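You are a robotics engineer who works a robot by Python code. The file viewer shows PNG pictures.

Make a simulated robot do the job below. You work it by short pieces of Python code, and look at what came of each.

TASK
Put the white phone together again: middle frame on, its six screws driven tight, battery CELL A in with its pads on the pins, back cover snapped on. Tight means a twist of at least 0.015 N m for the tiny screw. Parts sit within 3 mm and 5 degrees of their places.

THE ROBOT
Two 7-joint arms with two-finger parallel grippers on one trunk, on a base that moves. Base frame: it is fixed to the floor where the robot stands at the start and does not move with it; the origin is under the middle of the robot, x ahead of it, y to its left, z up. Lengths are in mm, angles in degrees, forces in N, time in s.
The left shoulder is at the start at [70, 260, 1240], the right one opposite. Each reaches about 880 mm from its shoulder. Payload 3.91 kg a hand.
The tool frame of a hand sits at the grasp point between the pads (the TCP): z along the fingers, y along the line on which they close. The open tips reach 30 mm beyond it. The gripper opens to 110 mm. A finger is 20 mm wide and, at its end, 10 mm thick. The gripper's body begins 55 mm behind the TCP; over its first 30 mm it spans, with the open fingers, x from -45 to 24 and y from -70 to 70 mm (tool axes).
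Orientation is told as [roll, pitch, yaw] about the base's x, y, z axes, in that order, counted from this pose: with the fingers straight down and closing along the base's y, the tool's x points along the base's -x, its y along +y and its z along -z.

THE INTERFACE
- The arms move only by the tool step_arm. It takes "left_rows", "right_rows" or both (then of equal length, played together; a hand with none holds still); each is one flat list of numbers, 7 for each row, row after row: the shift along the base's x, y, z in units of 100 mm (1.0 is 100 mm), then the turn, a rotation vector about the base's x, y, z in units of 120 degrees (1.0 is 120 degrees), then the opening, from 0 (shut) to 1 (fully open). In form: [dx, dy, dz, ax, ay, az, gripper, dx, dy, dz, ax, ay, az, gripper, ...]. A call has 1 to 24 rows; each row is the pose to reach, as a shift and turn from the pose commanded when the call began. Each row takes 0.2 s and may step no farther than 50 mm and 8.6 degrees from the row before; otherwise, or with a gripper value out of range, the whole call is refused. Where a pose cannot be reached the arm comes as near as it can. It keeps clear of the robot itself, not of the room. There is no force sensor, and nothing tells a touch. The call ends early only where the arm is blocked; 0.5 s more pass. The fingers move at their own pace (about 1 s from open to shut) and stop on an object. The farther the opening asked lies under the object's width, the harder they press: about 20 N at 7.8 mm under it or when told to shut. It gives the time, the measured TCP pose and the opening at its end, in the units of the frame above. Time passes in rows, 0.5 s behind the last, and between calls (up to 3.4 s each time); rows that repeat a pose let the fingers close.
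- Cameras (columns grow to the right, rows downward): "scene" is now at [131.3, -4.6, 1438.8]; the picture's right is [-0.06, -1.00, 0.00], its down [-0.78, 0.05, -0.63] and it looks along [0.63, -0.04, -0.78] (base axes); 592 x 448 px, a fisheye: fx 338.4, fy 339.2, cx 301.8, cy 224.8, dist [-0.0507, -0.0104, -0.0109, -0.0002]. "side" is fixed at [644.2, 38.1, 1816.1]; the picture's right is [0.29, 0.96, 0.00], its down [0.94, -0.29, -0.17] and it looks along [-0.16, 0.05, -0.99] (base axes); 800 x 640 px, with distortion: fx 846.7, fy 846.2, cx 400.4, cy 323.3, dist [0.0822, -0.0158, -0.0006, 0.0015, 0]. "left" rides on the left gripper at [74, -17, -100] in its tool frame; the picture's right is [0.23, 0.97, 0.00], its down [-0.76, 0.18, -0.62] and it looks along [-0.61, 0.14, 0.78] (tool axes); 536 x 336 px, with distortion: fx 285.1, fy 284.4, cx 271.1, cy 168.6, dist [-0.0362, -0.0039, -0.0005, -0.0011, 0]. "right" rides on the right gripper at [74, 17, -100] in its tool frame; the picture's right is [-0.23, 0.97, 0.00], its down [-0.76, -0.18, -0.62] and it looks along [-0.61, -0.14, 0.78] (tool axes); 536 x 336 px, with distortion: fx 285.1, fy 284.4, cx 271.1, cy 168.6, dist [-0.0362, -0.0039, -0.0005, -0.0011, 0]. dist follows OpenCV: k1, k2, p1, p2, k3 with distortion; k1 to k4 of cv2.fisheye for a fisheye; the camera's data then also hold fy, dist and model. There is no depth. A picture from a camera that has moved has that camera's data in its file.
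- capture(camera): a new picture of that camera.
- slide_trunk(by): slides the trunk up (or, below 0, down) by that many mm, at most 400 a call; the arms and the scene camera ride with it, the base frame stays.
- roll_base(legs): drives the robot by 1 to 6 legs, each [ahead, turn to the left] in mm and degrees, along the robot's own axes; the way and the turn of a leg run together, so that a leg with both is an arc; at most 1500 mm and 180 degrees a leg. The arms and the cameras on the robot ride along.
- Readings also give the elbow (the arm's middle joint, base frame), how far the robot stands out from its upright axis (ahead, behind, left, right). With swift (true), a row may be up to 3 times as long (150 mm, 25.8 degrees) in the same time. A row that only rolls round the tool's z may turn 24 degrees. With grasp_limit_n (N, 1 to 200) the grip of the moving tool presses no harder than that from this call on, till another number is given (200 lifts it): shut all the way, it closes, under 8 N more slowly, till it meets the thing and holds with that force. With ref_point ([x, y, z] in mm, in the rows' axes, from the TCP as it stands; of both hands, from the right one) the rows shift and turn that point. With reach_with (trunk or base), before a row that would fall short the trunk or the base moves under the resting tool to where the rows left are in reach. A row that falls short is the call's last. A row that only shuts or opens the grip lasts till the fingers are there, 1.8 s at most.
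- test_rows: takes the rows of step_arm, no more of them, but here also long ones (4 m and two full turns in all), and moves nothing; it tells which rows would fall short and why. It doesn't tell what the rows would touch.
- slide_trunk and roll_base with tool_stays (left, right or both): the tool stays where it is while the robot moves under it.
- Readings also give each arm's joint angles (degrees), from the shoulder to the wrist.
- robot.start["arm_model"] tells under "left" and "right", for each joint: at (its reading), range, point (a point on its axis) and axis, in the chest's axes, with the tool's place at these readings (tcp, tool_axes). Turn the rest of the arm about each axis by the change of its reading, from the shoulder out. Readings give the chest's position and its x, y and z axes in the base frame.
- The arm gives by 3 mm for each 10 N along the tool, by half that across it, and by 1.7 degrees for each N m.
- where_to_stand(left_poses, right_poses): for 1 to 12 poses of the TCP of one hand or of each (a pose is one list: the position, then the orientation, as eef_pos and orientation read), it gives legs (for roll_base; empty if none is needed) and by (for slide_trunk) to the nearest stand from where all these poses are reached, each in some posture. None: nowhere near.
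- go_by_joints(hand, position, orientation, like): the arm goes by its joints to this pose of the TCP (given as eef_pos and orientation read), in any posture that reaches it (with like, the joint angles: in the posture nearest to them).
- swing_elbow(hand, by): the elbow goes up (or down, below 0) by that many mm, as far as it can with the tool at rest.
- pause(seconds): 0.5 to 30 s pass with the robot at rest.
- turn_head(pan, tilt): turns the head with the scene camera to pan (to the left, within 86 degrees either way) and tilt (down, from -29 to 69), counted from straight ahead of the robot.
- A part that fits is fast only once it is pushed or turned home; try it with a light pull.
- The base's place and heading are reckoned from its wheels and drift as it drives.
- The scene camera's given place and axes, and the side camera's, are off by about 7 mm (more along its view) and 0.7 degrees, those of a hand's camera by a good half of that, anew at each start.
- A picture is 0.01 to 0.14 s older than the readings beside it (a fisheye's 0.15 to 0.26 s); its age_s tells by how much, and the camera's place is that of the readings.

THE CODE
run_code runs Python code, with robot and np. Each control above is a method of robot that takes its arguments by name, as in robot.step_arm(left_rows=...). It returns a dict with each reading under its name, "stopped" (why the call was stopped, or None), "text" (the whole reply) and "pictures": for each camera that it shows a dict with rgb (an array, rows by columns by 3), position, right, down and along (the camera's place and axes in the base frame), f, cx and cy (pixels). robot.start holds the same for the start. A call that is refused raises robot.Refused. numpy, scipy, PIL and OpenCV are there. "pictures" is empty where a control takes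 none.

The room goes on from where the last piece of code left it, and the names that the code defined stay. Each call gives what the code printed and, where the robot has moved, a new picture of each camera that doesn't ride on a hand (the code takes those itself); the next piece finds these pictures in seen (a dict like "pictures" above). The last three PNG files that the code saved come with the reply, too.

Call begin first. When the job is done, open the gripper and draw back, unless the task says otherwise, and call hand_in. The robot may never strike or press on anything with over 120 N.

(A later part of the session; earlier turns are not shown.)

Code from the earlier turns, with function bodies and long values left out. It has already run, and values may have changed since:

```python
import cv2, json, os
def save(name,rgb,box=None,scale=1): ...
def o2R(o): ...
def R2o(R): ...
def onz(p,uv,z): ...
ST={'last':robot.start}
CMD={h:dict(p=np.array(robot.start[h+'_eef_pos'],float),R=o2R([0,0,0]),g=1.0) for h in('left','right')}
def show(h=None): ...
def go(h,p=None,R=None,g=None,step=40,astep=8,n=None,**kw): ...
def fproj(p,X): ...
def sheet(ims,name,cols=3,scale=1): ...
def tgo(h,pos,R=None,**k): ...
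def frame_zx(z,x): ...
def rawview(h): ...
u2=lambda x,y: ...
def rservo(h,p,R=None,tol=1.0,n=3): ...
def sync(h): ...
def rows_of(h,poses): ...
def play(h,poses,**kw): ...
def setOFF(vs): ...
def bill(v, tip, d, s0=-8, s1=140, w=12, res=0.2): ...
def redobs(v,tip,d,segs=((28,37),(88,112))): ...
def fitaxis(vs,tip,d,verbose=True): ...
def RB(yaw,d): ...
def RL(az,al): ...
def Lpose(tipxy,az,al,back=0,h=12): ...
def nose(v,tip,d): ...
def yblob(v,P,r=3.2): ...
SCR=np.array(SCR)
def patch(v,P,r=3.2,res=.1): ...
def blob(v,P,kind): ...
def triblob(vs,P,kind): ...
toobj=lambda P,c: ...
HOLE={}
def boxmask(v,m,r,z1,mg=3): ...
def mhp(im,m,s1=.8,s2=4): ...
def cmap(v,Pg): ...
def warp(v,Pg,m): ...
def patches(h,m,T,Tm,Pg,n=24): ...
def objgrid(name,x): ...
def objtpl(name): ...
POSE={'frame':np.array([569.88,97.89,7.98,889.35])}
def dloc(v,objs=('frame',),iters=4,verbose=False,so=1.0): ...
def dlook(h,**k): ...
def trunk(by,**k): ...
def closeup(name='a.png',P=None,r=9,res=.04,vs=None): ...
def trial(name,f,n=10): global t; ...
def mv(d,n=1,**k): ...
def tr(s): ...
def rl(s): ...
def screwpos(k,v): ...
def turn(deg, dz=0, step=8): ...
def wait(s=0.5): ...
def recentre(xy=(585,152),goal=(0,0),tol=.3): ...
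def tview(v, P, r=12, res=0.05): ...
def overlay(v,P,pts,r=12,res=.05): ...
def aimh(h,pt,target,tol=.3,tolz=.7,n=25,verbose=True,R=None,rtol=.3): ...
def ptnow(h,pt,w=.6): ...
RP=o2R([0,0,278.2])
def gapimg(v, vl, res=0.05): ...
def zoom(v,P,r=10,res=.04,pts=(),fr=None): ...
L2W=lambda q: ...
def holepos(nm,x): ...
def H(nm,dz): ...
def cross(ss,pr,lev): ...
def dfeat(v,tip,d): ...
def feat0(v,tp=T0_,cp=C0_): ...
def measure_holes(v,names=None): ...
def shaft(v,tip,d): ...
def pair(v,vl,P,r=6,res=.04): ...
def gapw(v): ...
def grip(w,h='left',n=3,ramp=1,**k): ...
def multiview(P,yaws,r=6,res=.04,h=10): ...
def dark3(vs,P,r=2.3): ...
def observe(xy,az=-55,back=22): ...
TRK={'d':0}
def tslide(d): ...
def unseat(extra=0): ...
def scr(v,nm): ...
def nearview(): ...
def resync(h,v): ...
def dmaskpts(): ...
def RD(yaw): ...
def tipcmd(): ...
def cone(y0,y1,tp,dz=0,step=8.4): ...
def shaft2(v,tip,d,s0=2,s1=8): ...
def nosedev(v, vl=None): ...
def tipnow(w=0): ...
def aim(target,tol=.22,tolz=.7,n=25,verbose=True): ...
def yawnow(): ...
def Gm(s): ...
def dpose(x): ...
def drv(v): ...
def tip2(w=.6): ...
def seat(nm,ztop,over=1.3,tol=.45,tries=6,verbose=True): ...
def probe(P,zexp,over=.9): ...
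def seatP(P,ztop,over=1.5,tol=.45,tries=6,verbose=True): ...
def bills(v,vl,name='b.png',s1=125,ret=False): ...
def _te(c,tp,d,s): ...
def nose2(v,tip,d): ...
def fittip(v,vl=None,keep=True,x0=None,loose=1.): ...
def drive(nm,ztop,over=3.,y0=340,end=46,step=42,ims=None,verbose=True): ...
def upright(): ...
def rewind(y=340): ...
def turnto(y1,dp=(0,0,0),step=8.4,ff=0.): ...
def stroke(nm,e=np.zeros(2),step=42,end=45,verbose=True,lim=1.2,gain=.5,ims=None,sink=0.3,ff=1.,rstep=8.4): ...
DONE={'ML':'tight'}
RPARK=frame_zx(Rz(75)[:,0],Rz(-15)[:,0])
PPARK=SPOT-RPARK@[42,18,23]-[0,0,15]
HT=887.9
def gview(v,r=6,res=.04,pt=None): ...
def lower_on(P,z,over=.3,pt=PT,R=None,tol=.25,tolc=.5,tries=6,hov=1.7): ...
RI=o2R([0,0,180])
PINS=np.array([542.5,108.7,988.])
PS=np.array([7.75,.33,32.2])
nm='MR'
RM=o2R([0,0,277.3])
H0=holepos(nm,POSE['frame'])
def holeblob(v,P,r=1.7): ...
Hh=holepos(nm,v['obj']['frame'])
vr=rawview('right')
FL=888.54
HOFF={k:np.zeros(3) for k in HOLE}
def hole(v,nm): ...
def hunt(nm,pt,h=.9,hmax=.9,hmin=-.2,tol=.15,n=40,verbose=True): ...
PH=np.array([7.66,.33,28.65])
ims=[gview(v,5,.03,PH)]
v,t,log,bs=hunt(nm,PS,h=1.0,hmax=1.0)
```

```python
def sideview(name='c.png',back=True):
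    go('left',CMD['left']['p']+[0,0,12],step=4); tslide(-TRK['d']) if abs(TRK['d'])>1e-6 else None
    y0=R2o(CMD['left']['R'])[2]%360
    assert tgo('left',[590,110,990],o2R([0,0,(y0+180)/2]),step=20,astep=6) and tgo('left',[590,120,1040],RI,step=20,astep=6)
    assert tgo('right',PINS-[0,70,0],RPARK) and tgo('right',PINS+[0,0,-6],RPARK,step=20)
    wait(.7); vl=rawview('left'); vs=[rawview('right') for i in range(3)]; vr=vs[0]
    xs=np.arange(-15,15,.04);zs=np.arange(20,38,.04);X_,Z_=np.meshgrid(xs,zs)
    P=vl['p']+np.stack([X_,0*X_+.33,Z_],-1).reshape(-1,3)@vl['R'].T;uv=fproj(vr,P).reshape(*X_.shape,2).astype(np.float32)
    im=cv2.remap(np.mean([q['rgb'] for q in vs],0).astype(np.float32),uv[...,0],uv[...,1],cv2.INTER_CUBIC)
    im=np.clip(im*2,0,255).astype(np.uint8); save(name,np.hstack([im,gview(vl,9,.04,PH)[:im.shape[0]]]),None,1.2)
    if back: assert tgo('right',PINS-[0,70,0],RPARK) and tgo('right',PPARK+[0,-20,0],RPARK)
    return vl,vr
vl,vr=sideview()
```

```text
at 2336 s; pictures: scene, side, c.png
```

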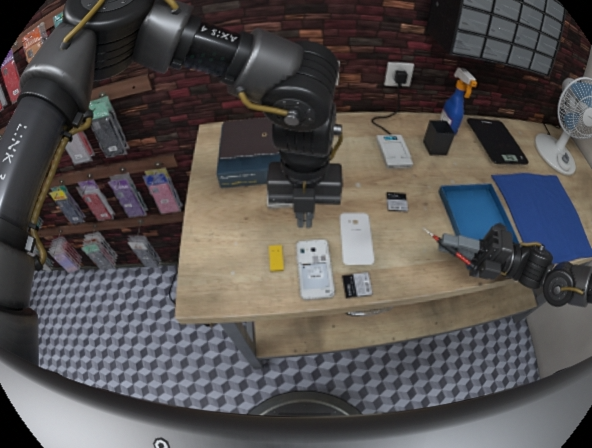

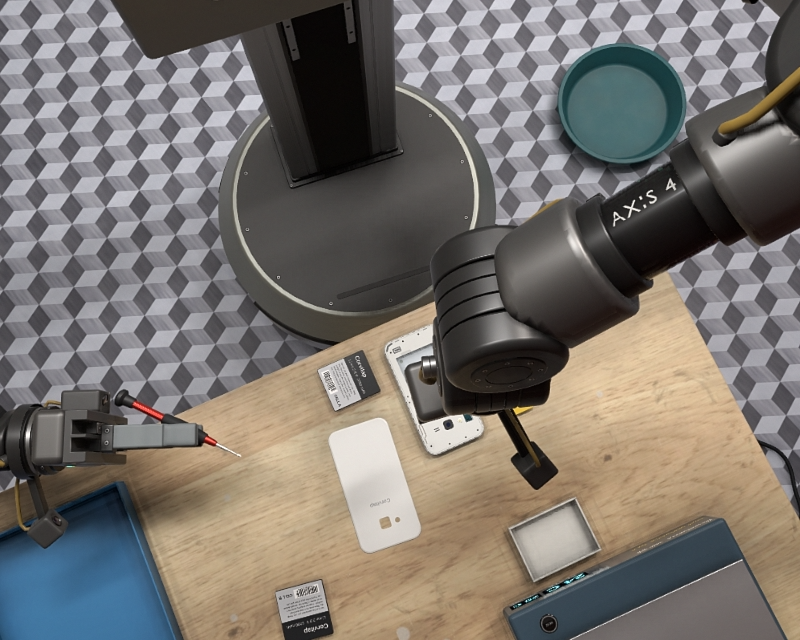

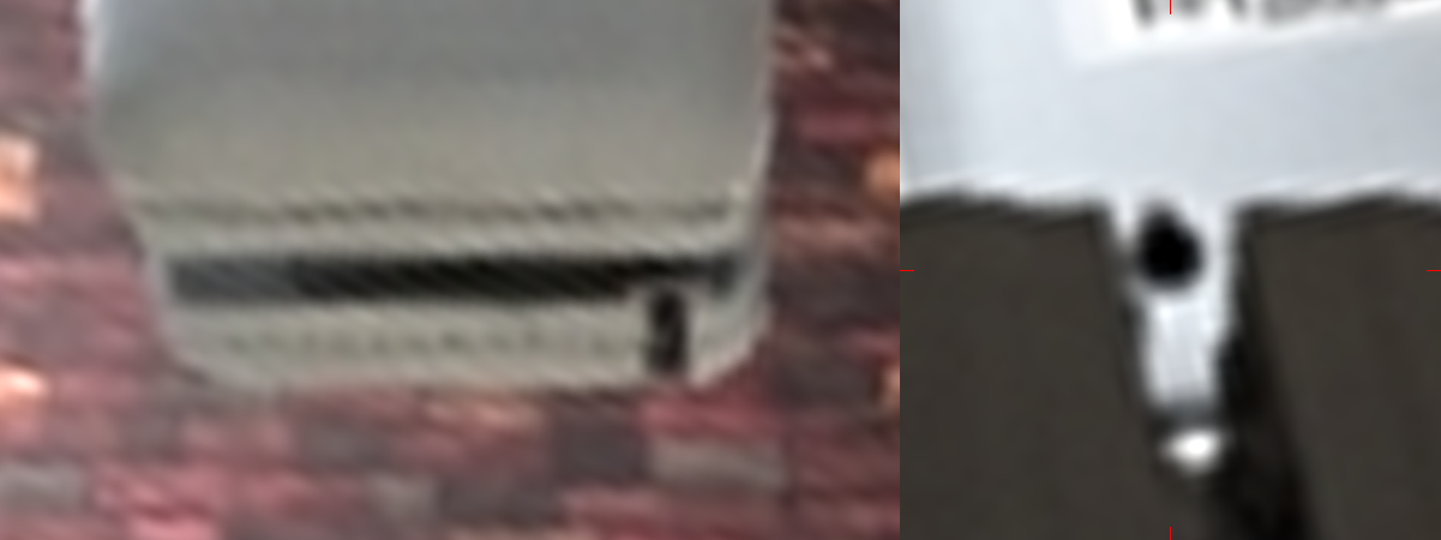

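```python
PH=np.array([8.35,.3,28.7]);PS=np.array([8.42,.3,32.25])
def headshift(im,ref,res=.04):
    f=lambda a: cv2.GaussianBlur(a.astype(np.float32).mean(2),(0,0),2)
    a,b=f(im),f(ref);m=b.shape[0]//2;r=int(1.25/res);s=int(1.6/res);yy,xx=np.mgrid[-r:r+1,-r:r+1];mk=((np.hypot(xx,yy)<=r)&(yy>-.75*r)).astype(np.float32)
    c=cv2.matchTemplate(a[m-r-s:m+r+s+1,m-r-s//4:m+r+s//4+1],b[m-r:m+r+1,m-r:m+r+1],cv2.TM_CCOEFF_NORMED,mask=mk);j,i=np.unravel_index(np.argmax(c),c.shape)
    return np.array([(i-s//4)*res,-(j-s)*res,c.max()])
def hunt(nm,pt,ref,h=.9,hmax=.9,hmin=-.2,tol=.15,n=40,verbose=True,ims=None,ph=None):
    bs=[];log=[];ph=PH if ph is None else ph
    for i in range(n+1):
        v,t=ptnow('left',pt,.55);g_=hole(v,nm);e=t-g_;im=gview(v,4,.04,ph);hs=headshift(im,ref);log.append(np.r_[v['R'].T@e*[1,1,-1],hs]);bs.append(CMD['left']['p']-t)
        if ims is not None: ims.append(im)
        if (np.hypot(*e[:2])<tol and hmin<e[2]<hmax) or i==n or abs(hs[1])>.3: break
        b=np.median(bs[-8:],0)*.8+.2*bs[-1];d=g_+[0,0,h]+b-CMD['left']['p']
        if np.linalg.norm(d)<.75: d[2]=np.sqrt(.75**2-d[0]**2-d[1]**2)*(1 if d[2]>-.3 else -1)
        go('left',CMD['left']['p']+d,step=10)
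    log=np.array(log)
    if verbose: print(log.round(2))
    return v,t,log,np.array(bs)
def over_hole(nm,R,h=3.):
    H0=holepos(nm,POSE['frame']);y1=R2o(R)[2]%360;y0=R2o(CMD['left']['R'])[2]%360
    assert tgo('left',(CMD['left']['p']+H0+[0,0,60])/2,o2R([0,0,(y0+y1)/2]),step=20,astep=6) and tgo('left',H0+[0,0,12]-R@PS,R,step=15,astep=6)
    v,t=aimh('left',PS,lambda v:hole(v,nm)+[0,0,7],tol=1,tolz=1,R=R,rtol=.4,n=5)
    v,t=aimh('left',PS,lambda v:hole(v,nm)+[0,0,h],tol=.6,tolz=.7,n=8)
    return v,t
v,t=over_hole('MR',RM); ref=gview(v,4,.04,PH); ims=[]
v,t,log,bs=hunt('MR',PS,ref,h=1.1,hmax=1.1,ims=ims); sheet(ims[-16:],'a.png',8)
```

```text
aim left 3 [577.1   69.14 896.09] err [-0.59  0.48 -0.55] [ 0.32 -0.12  0.08]
aim left 1 [576.06  69.55 891.39] err [0.44 0.09 0.15] [0. 0. 0.]
[[-0.11 -0.57  2.87  0.    0.    1.  ]
 [ 0.39 -0.13  0.49  0.    0.    1.  ]
 [ 0.07 -0.08  1.34  0.    0.    0.99]
 [ 0.54  0.24  1.99  0.    0.    0.99]
 [ 0.25  0.28  0.85 -0.04  0.    0.99]
 [ 0.08 -0.55  1.67 -0.04  0.    0.99]
 [-0.17 -0.33  0.48 -0.04  0.44  0.99]]
at 2354 s; pictures: scene, side, a.png
```

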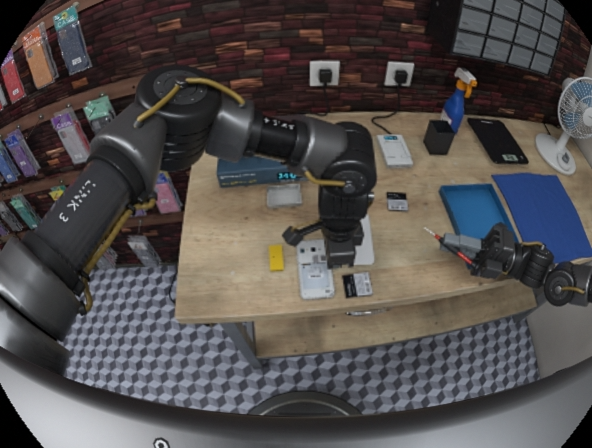

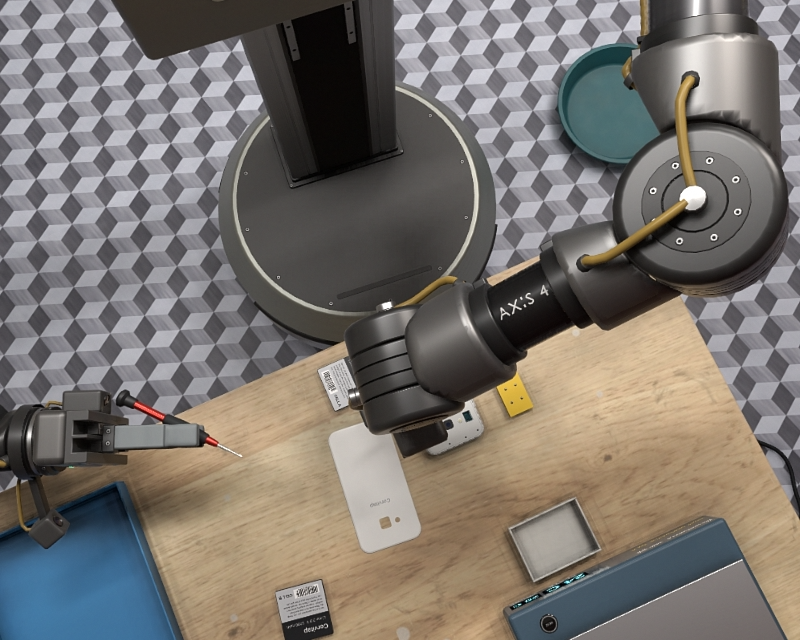

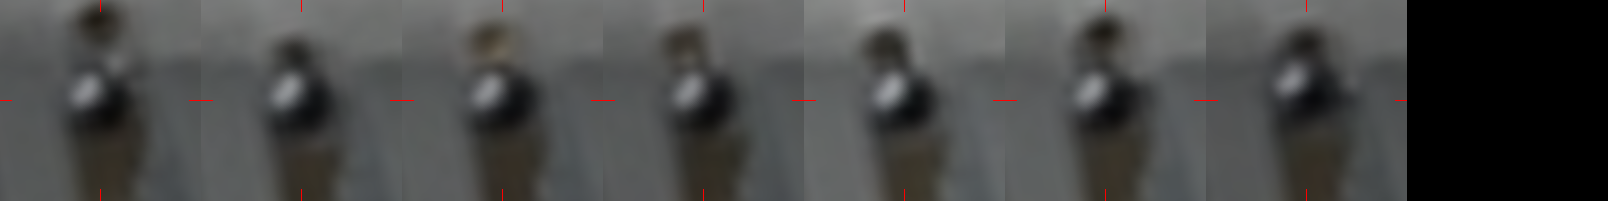

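```python
HOFF['MR']=HOFF['MR']+v['R']@[.33,0,0]*[1,1,0]
PH=PH+[.5,0,0];PS=PS+[.5,0,0]
ims=[gview(v,5,.04,PH)];ref=gview(v,4,.04,PH)
def plunge(nm,bs,h,pt):
    b=np.median(bs[-10:],0)+(CMD['left']['R']@(pt0-pt) if False else 0)
    return b
b=np.median(bs,0)-v['R']@[.5,0,0]
go('left',hole(v,'MR')+[0,0,-1.4]+b,n=1); v,t=ptnow('left',PS)
print(v['R'].T@(t-hole(v,'MR'))*[1,1,-1],headshift(gview(v,4,.04,PH),ref),v['obj']['frame'],ST['last']['left_width'])
ims.append(gview(v,5,.04,PH)); sheet(ims,'a.png',2,1.6)
```

```text
[ 0.41  0.05 -1.91] [ 0.08 -0.52  0.99] [568.36  99.06   6.9  889.35] 2.6
at 2355 s; pictures: scene, side, a.png
```

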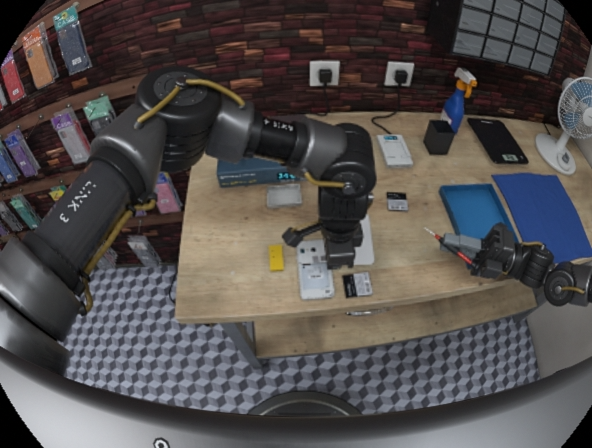

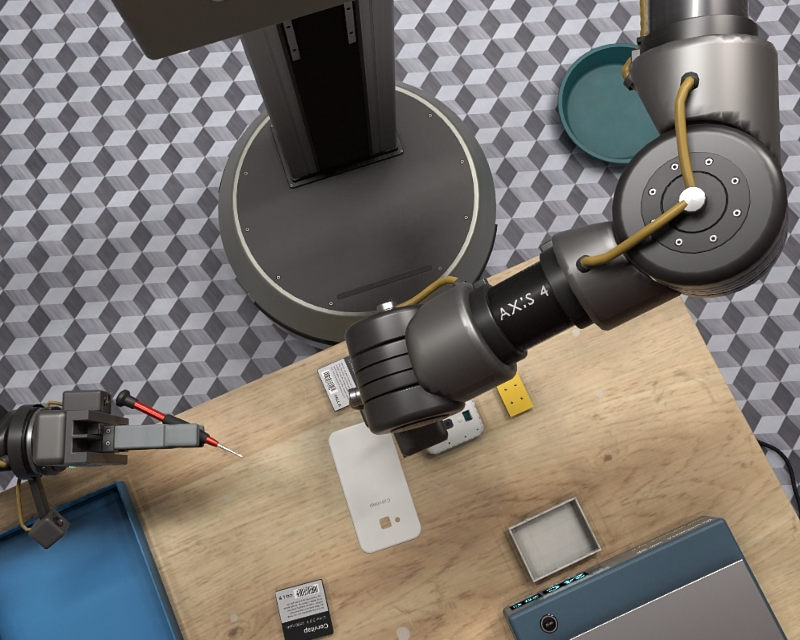

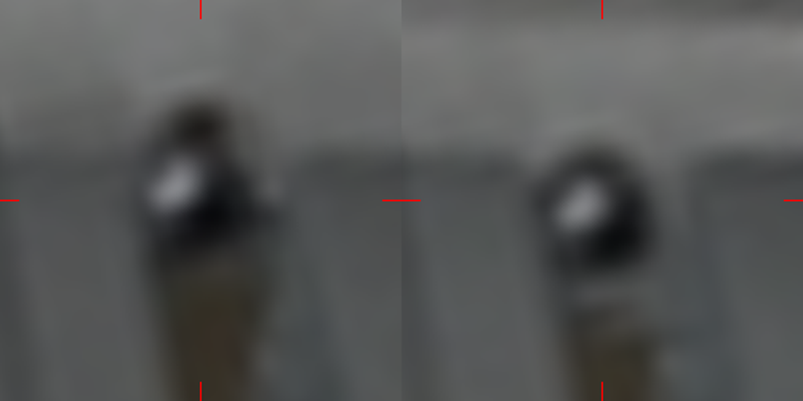

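```python
POSE['frame']=v['obj']['frame'].copy()
print(grip(7,'left',n=4)); v,t=ptnow('left',PS); ims=[gview(v,5,.04,PH)]
go('left',CMD['left']['p']+[0,0,4],step=2); go('left',CMD['left']['p']+[0,0,8]-CMD['left']['R'][:,0]*6); v,t=ptnow('left',PS); POSE['frame']=v['obj']['frame'].copy(); print(POSE['frame'])
ims+=[zoom(v,holepos(k,POSE['frame'])+[0,0,.5],5,.04)[0] for k in ('MR','ML','BR','TR')]
sheet(ims,'a.png',5,1.2)
```

```text
7.1
[568.19  99.01   6.92 889.35]
at 2359 s; pictures: scene, side, a.png
```

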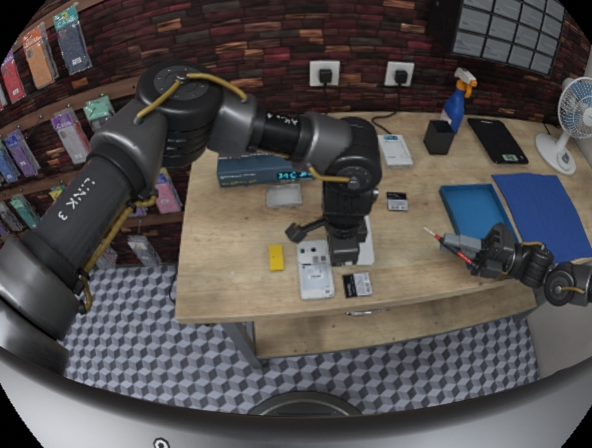

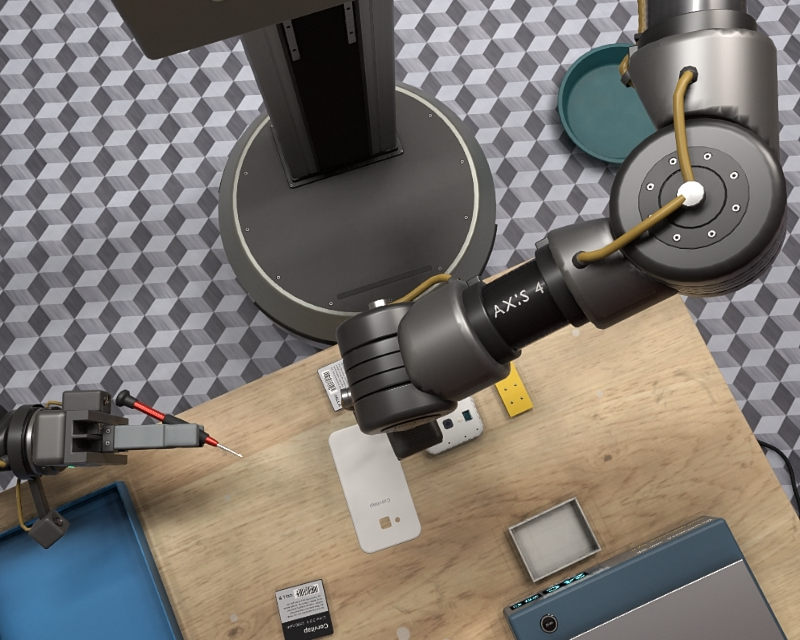

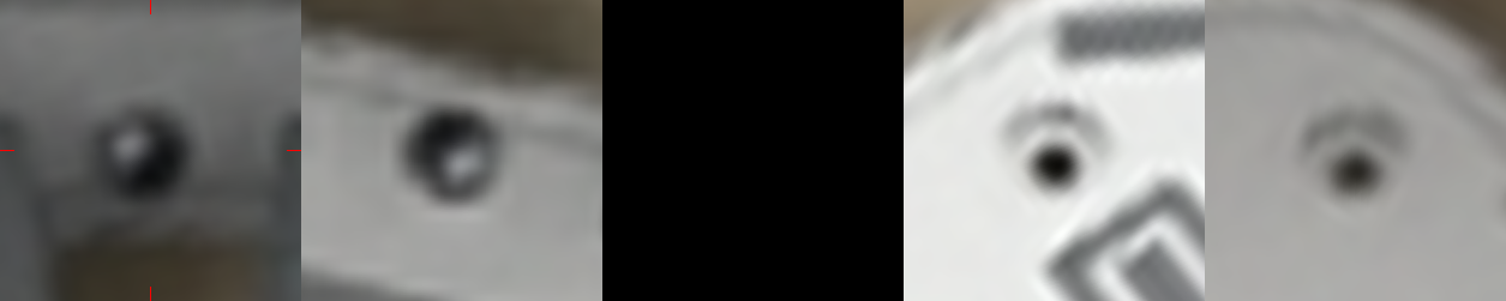

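```python
DONE['MR']='placed'; LEFTS=[0,1,2,3]
PT=np.array([6.5,.42,28.95])
def yblob2(v,P,r=2.8):
    im,A_,B_,e1,e2,ok=patch(v,P,r,.08);f=im.astype(float);y=((f[...,0]+f[...,1])/2-f[...,2])/(f[...,:2].mean(2)+30);rr_=np.hypot(A_,B_);bg=np.median(y[(rr_>r-.6)&(rr_<r)])
    w=np.clip((1-y/bg-.15)/.4,0,1)*(rr_<r-.5)
    if not ok or w.sum()*.0064<1.5: return None
    return onz(v,fproj(v,P+e1*(w*A_).sum()/w.sum()+e2*(w*B_).sum()/w.sum()),888.35)
def survey(k):
    c=CMD['left']
    if c['p'][2]<935: go('left',np.r_[c['p'][:2],935])
    y0=R2o(CMD['left']['R'])[2]%360
    assert tgo('left',SCR[k]+[0,0,14]-RP@[20,0,28.95],o2R([0,0,(y0+278.2)/2])) and tgo('left',None,RP)
    wait(.6);v=dlook('left');resync('left',v)
    for j in LEFTS:
        o=yblob(v,SCR[j]);o2=yblob2(v,SCR[j]);print(j,SCR[j],onz(v,o[0],888.35) if o else None,o2)
        if o: SCR[j]=onz(v,o[0],888.35)
    return v
def pick(k):
    grip(5.8,'left',n=4) if abs(CMD['left']['g']*110-5.8)>1.5 else None
    P=SCR[k];go('left',P+[0,0,5]-RP@PT,RP)
    v,t=lower_on(P,HT,over=2.0,pt=PT,R=RP,tolc=.3); ims=[gview(v,5)]
    print('pinch',grip(2.3,'left',n=5,grasp_limit_n=3)); v,t=ptnow('left',PT); print(v['R'].T@(t-np.r_[P[:2],HT])); ims.append(gview(v,5))
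    for d in (2,1.5,3):
        tslide(d); v,t=ptnow('left',PT); print(v['R'].T@(t-np.r_[P[:2],HT]),ST['last']['left_width']); ims.append(gview(v,5))
    sheet(ims,'a.png',5,1.2); return v
v=survey(3); v=pick(3)
```

```text
0 [605.36 189.16 888.35] [605.41 189.07 888.35] [605.04 189.24 888.35]
1 [607.07 177.32 888.35] [607.07 177.26 888.35] [606.76 177.36 888.35]
2 [589.58 186.89 888.33] [589.71 186.76 888.35] [589.37 186.92 888.35]
3 [591.3  175.03 888.35] [591.48 174.99 888.35] [591.14 175.11 888.35]
lowered [-0.13  0.06 -0.02] 887.92
pinch 2.4
[-0.37  0.25 -0.04]
[-0.68  0.25 -0.04] 2.4
[-0.8   0.32 -0.94] 2.4
[-0.6  -0.06 -4.17] 2.0
at 2389 s; pictures: scene, side, a.png
```

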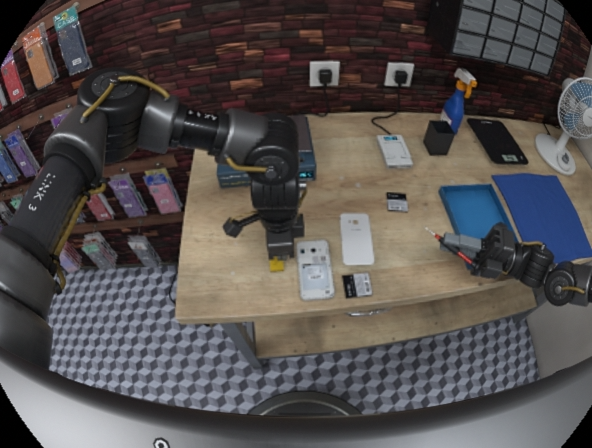

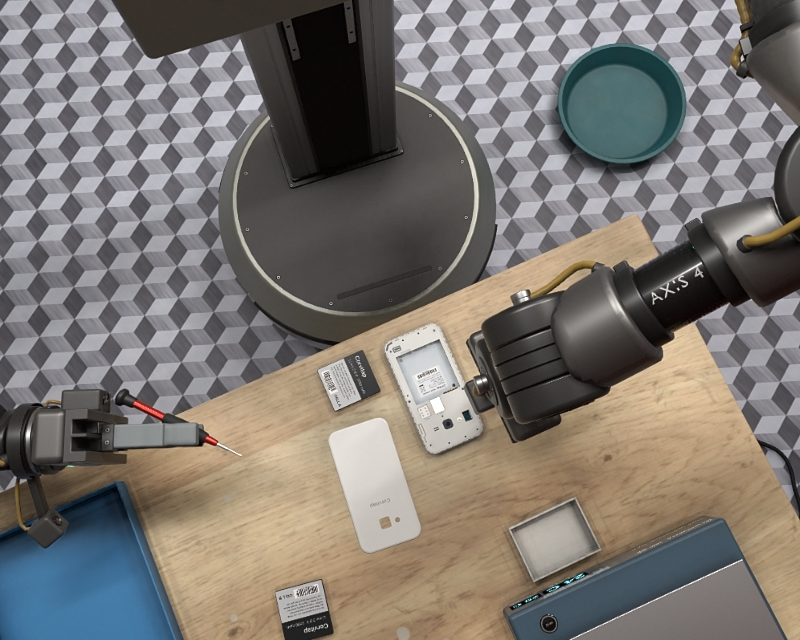

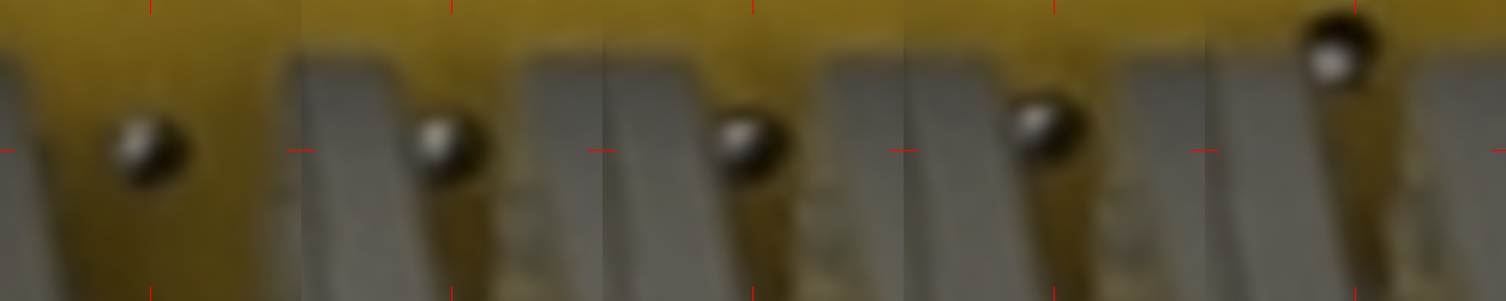

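```python
go('left',CMD['left']['p']+[0,0,8],step=4); tslide(-TRK['d'])
def around(P,yaws,r=6,h=8,x=16):
    vs=[];ims=[]
    for yaw in yaws:
        R=o2R([0,0,yaw])
        if not tgo('left',P-R@[x,0,29]+[0,0,h],R): break
        wait(.6);v=dlook('left');vs.append(v);ims.append(zoom(v,P,r,.04,[P])[0])
    return vs,ims
vs,ims=around(SCR[3],[278,233,188,143,98])
sheet(ims,'a.png',5)
```

```text
at 2401 s; pictures: scene, side, a.png
```

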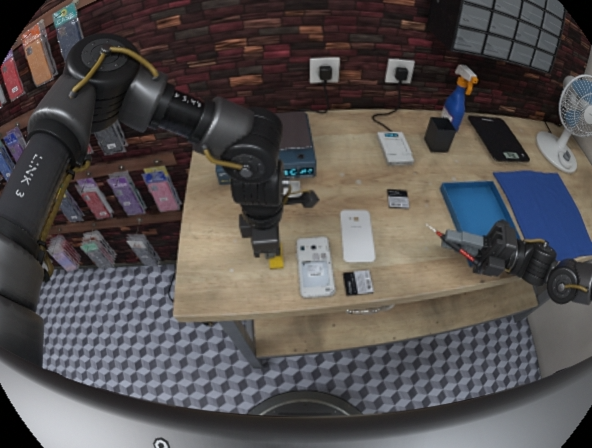

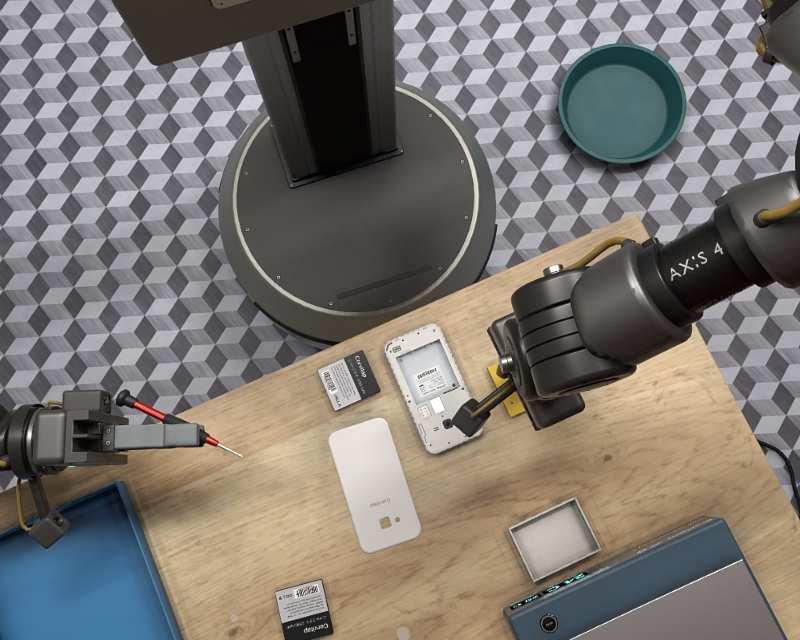

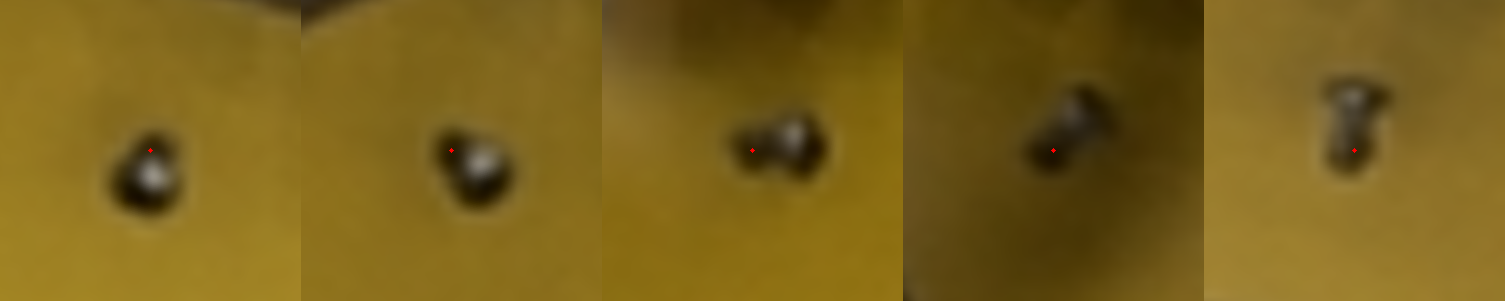

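```python
R188=o2R([0,0,188.2]);P=SCR[3]+[-.15,.05,0]
print(grip(8.5,'left',n=4))
tgo('left',P+[0,0,8]-R188@PT,R188)
v,t=aimh('left',PT,np.r_[P[:2],891.8],tol=.4,tolz=.6,R=R188,rtol=.4)
v,t=aimh('left',PT,np.r_[P[:2],889.3],tol=.35,tolz=.25); ims=[gview(v,6)]
print(grip(3.2,'left',n=8,grasp_limit_n=1)); v,t=ptnow('left',PT); print(v['R'].T@(t-np.r_[P[:2],HT])); ims.append(gview(v,6))
print(grip(8,'left',n=4,grasp_limit_n=3)); go('left',CMD['left']['p']+[0,0,4]); v,t=ptnow('left',PT); ims.append(gview(v,6))
vs,i2=around(SCR[3],[188,278]); sheet(ims+i2,'a.png',5)
```

```text
7.6
aim left 4 [591.43 175.17 891.8 ] err [-0.1  -0.13 -0.  ] [-0.   -0.03  0.04]
aim left 2 [591.31 174.91 889.13] err [0.02 0.13 0.17] [0. 0. 0.]
3.7
[ 0.17 -0.47 -1.19]
7.3
at 2423 s; pictures: scene, side, a.png
```

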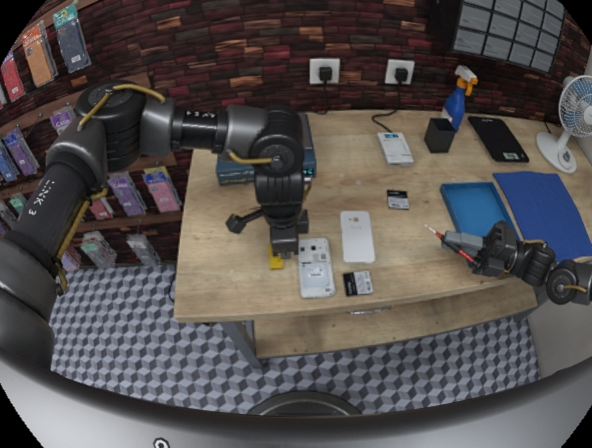

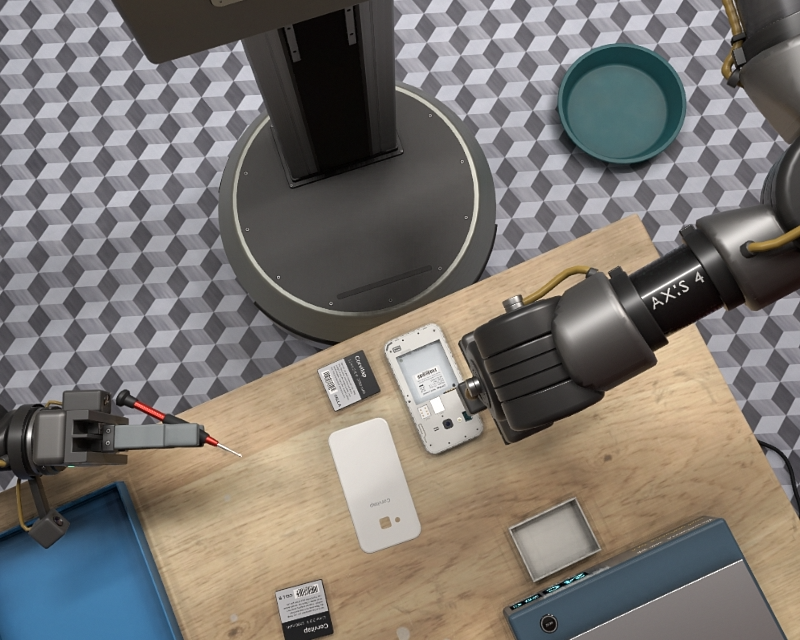

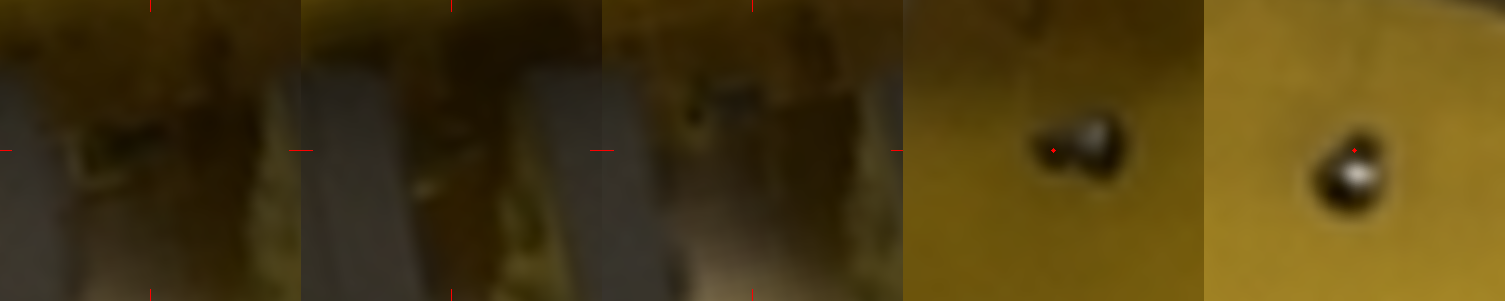

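```python
def rightup(P,R,bias=.35,w=2.4,z=889.3):
    P=P+R@[0,bias,0]
    if ST['last']['left_width']<7: grip(8.5,'left',n=4)
    tgo('left',P+[0,0,8]-R@PT,R)
    v,t=aimh('left',PT,np.r_[P[:2],891.8],tol=.4,tolz=.6,R=R,rtol=.4)
    v,t=aimh('left',PT,np.r_[P[:2],z],tol=.3,tolz=.25); ims=[gview(v,6)]
    print(grip(w,'left',n=8,grasp_limit_n=1)); v,t=ptnow('left',PT); print(v['R'].T@(t-np.r_[P[:2],HT])+[0,bias,0]); ims.append(gview(v,6))
    print(grip(8.5,'left',n=4,grasp_limit_n=3)); go('left',CMD['left']['p']+[0,0,4]); v,t=ptnow('left',PT); ims.append(gview(v,6))
    return [np.clip(a.astype(float)*2,0,255).astype(np.uint8) for a in ims]
ims=rightup(P,R188)
vs,i2=around(SCR[3],[188,278]); sheet(ims+i2,'a.png',5)
```

```text
aim left 10 [591.32 174.69 891.79] err [0.07 0.   0.01] [ 0.25 -0.25 -0.03]
aim left 14 [591.36 174.74 889.15] err [ 0.02 -0.04  0.15] [0. 0. 0.]
1.9
[-0.02  1.22 -2.08]
8.0
at 2463 s; pictures: scene, side, a.png
```

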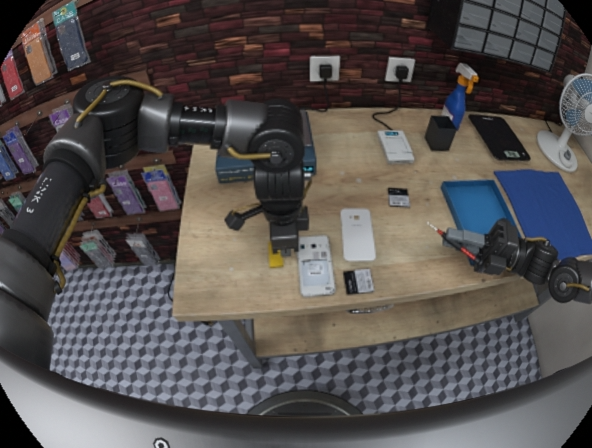

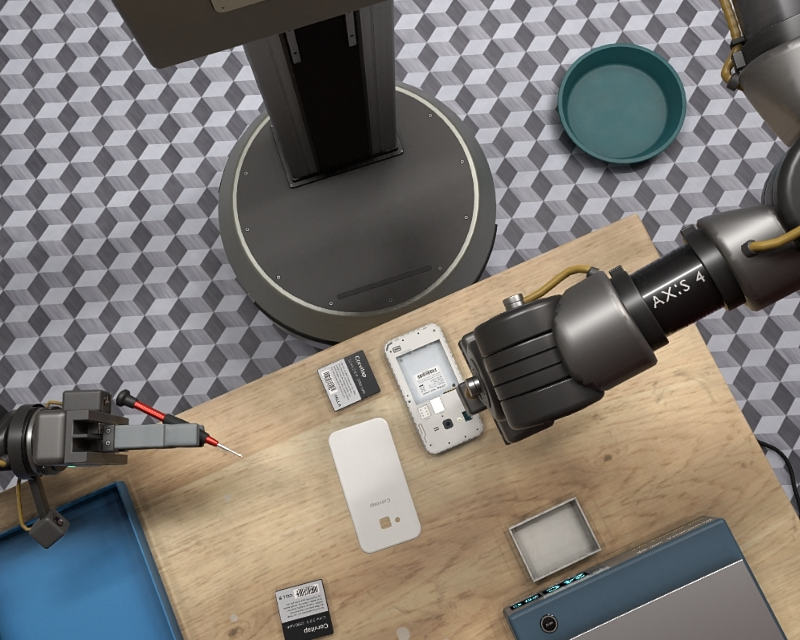

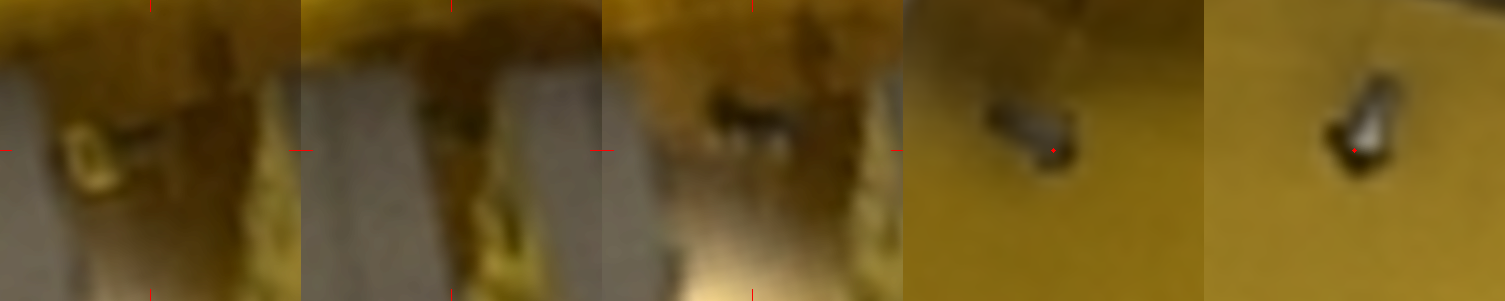

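```python
LEFTS=[0,1,2]; RQ=o2R([0,0,98.2])
def turnleft(p,yaw,step=40):
    y0=R2o(CMD['left']['R'])[2]%360;p0=CMD['left']['p'].copy();n=int(abs(yaw-y0)//100)+1
    for i in range(n):
        assert tgo('left',p0+(np.array(p)-p0)*(i+1)/n,o2R([0,0,y0+(yaw-y0)*(i+1)/n]),step=step,astep=7)
def survey(k,R):
    c=CMD['left']
    if c['p'][2]<932: go('left',np.r_[c['p'][:2],932])
    turnleft(SCR[k]+[0,0,14]-R@[20,0,28.95],R2o(R)[2]%360)
    wait(.6);v=dlook('left');resync('left',v)
    for j in LEFTS:
        o=yblob(v,SCR[j]);o2=yblob2(v,SCR[j]);print(j,SCR[j],onz(v,o[0],888.35) if o else None,o2)
        if o: SCR[j]=onz(v,o[0],888.35)
    return v
def bright(a): return np.clip(a.astype(float)*min(3,170/np.percentile(a,90)),0,255).astype(np.uint8)
def pinch(k,R,w=2.1):
    grip(5.8,'left',n=4) if abs(CMD['left']['g']*110-5.8)>.5 else None
    P=SCR[k];go('left',P+[0,0,5]-R@PT,R)
    v,t=lower_on(P,HT,over=2.0,pt=PT,R=R,tolc=.3); ims=[gview(v,5)]
    print('pinch',grip(w,'left',n=5,grasp_limit_n=3)); v,t=ptnow('left',PT); print(v['R'].T@(t-np.r_[P[:2],HT])); ims.append(gview(v,5))
    return v,t,ims
v=survey(2,RQ); v,t,ims=pinch(2,RQ); sheet([bright(a) for a in ims],'a.png',2,1.4)
```

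```text
0 [605.41 189.07 888.35] [605.33 189.3  888.35] [605.06 189.3  888.35]
1 [607.07 177.26 888.35] [607.05 177.46 888.35] [606.75 177.45 888.35]
2 [589.71 186.76 888.35] [589.48 186.77 888.35] [589.21 186.76 888.35]
lowered [ 0.33 -0.23  0.02] 887.88
pinch 2.2
[ 0.58 -0.38  0.04]
at 2487 s; pictures: scene, side, a.png
```

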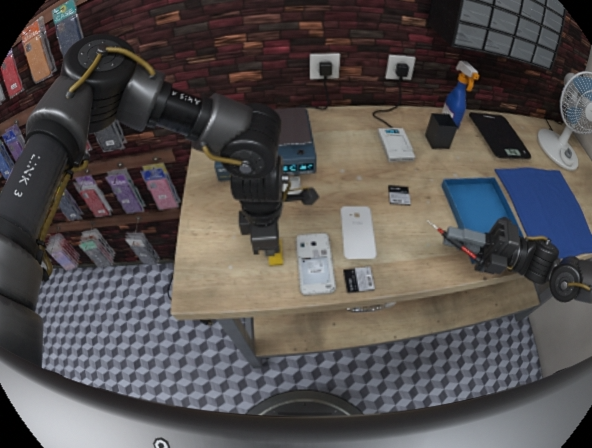

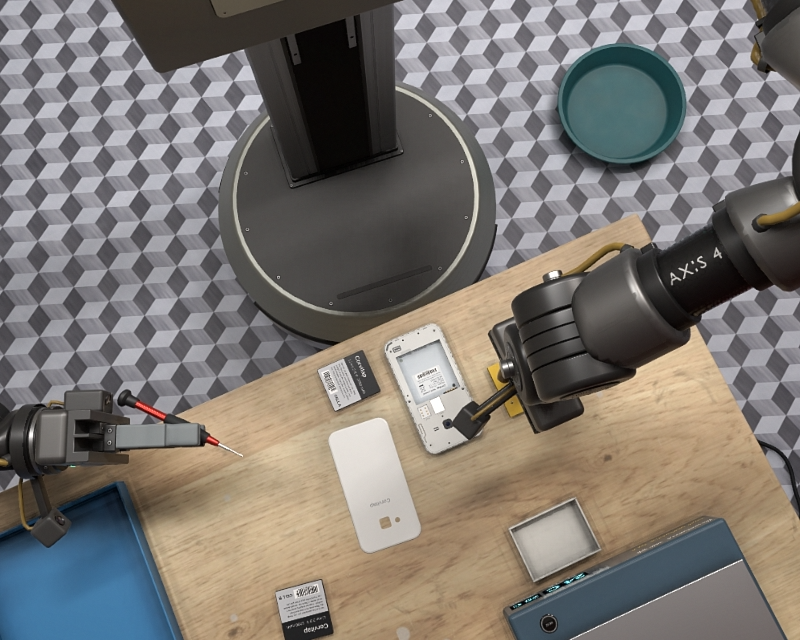

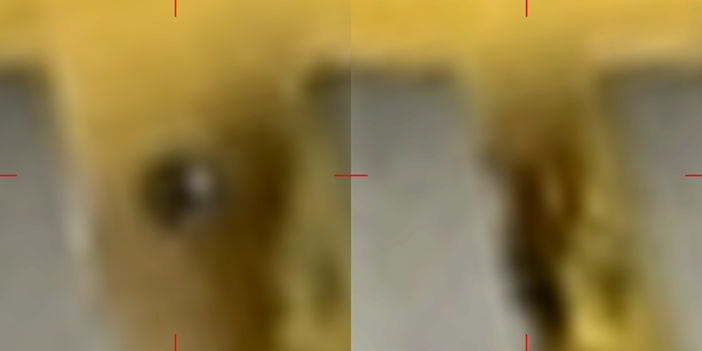

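```python
wait(1); vs=[dlook('left') for i in range(4)]; v=vs[0]; print(ST['last']['left_width'])
im=np.mean([gview(q,12,.04) for q in vs],0)
save('a.png',np.clip((im/255)**.6*330,0,255),None,1.3)
```

```text
2.3
at 2488 s; pictures: scene, side, a.png
```

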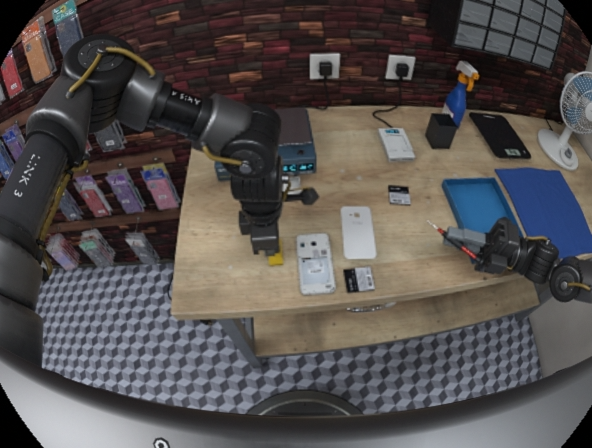

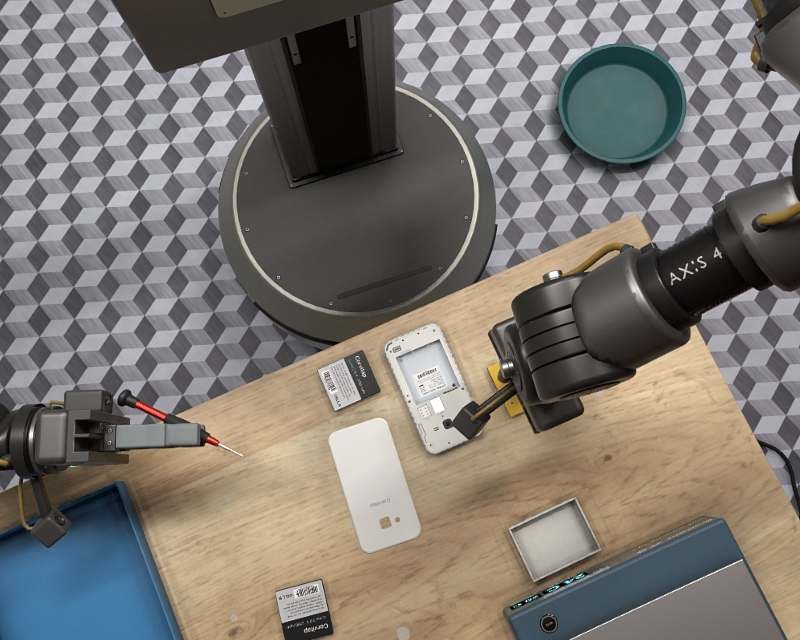

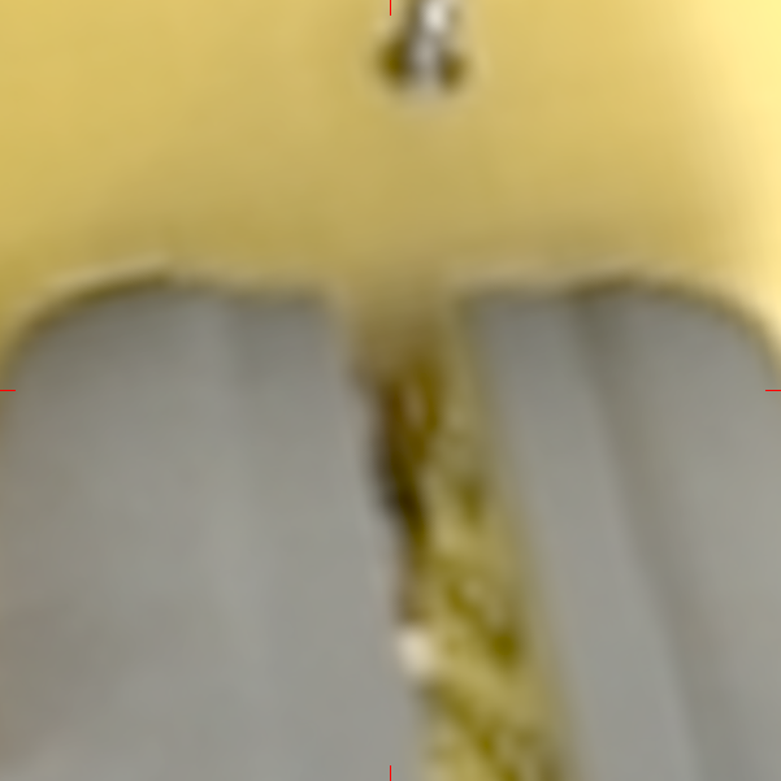

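```python
tslide(1.2); print(grip(5.4,'left',n=5,grasp_limit_n=1)); wait(1); v=dlook('left'); ims=[bright(gview(v,8,.05))]
grip(10,'left',n=4,grasp_limit_n=3); v=dlook('left'); ims.append(bright(gview(v,8,.05)))
tslide(-TRK['d']); go('left',CMD['left']['p']+[0,0,8],step=4)
vs,i2=around(SCR[2],[98,188,278],r=14); sheet(ims,'a.png',2); sheet([bright(a) for a in i2],'b.png',3,.7)
```

```text
4.8
at 2502 s; pictures: scene, side, a.png, b.png
```

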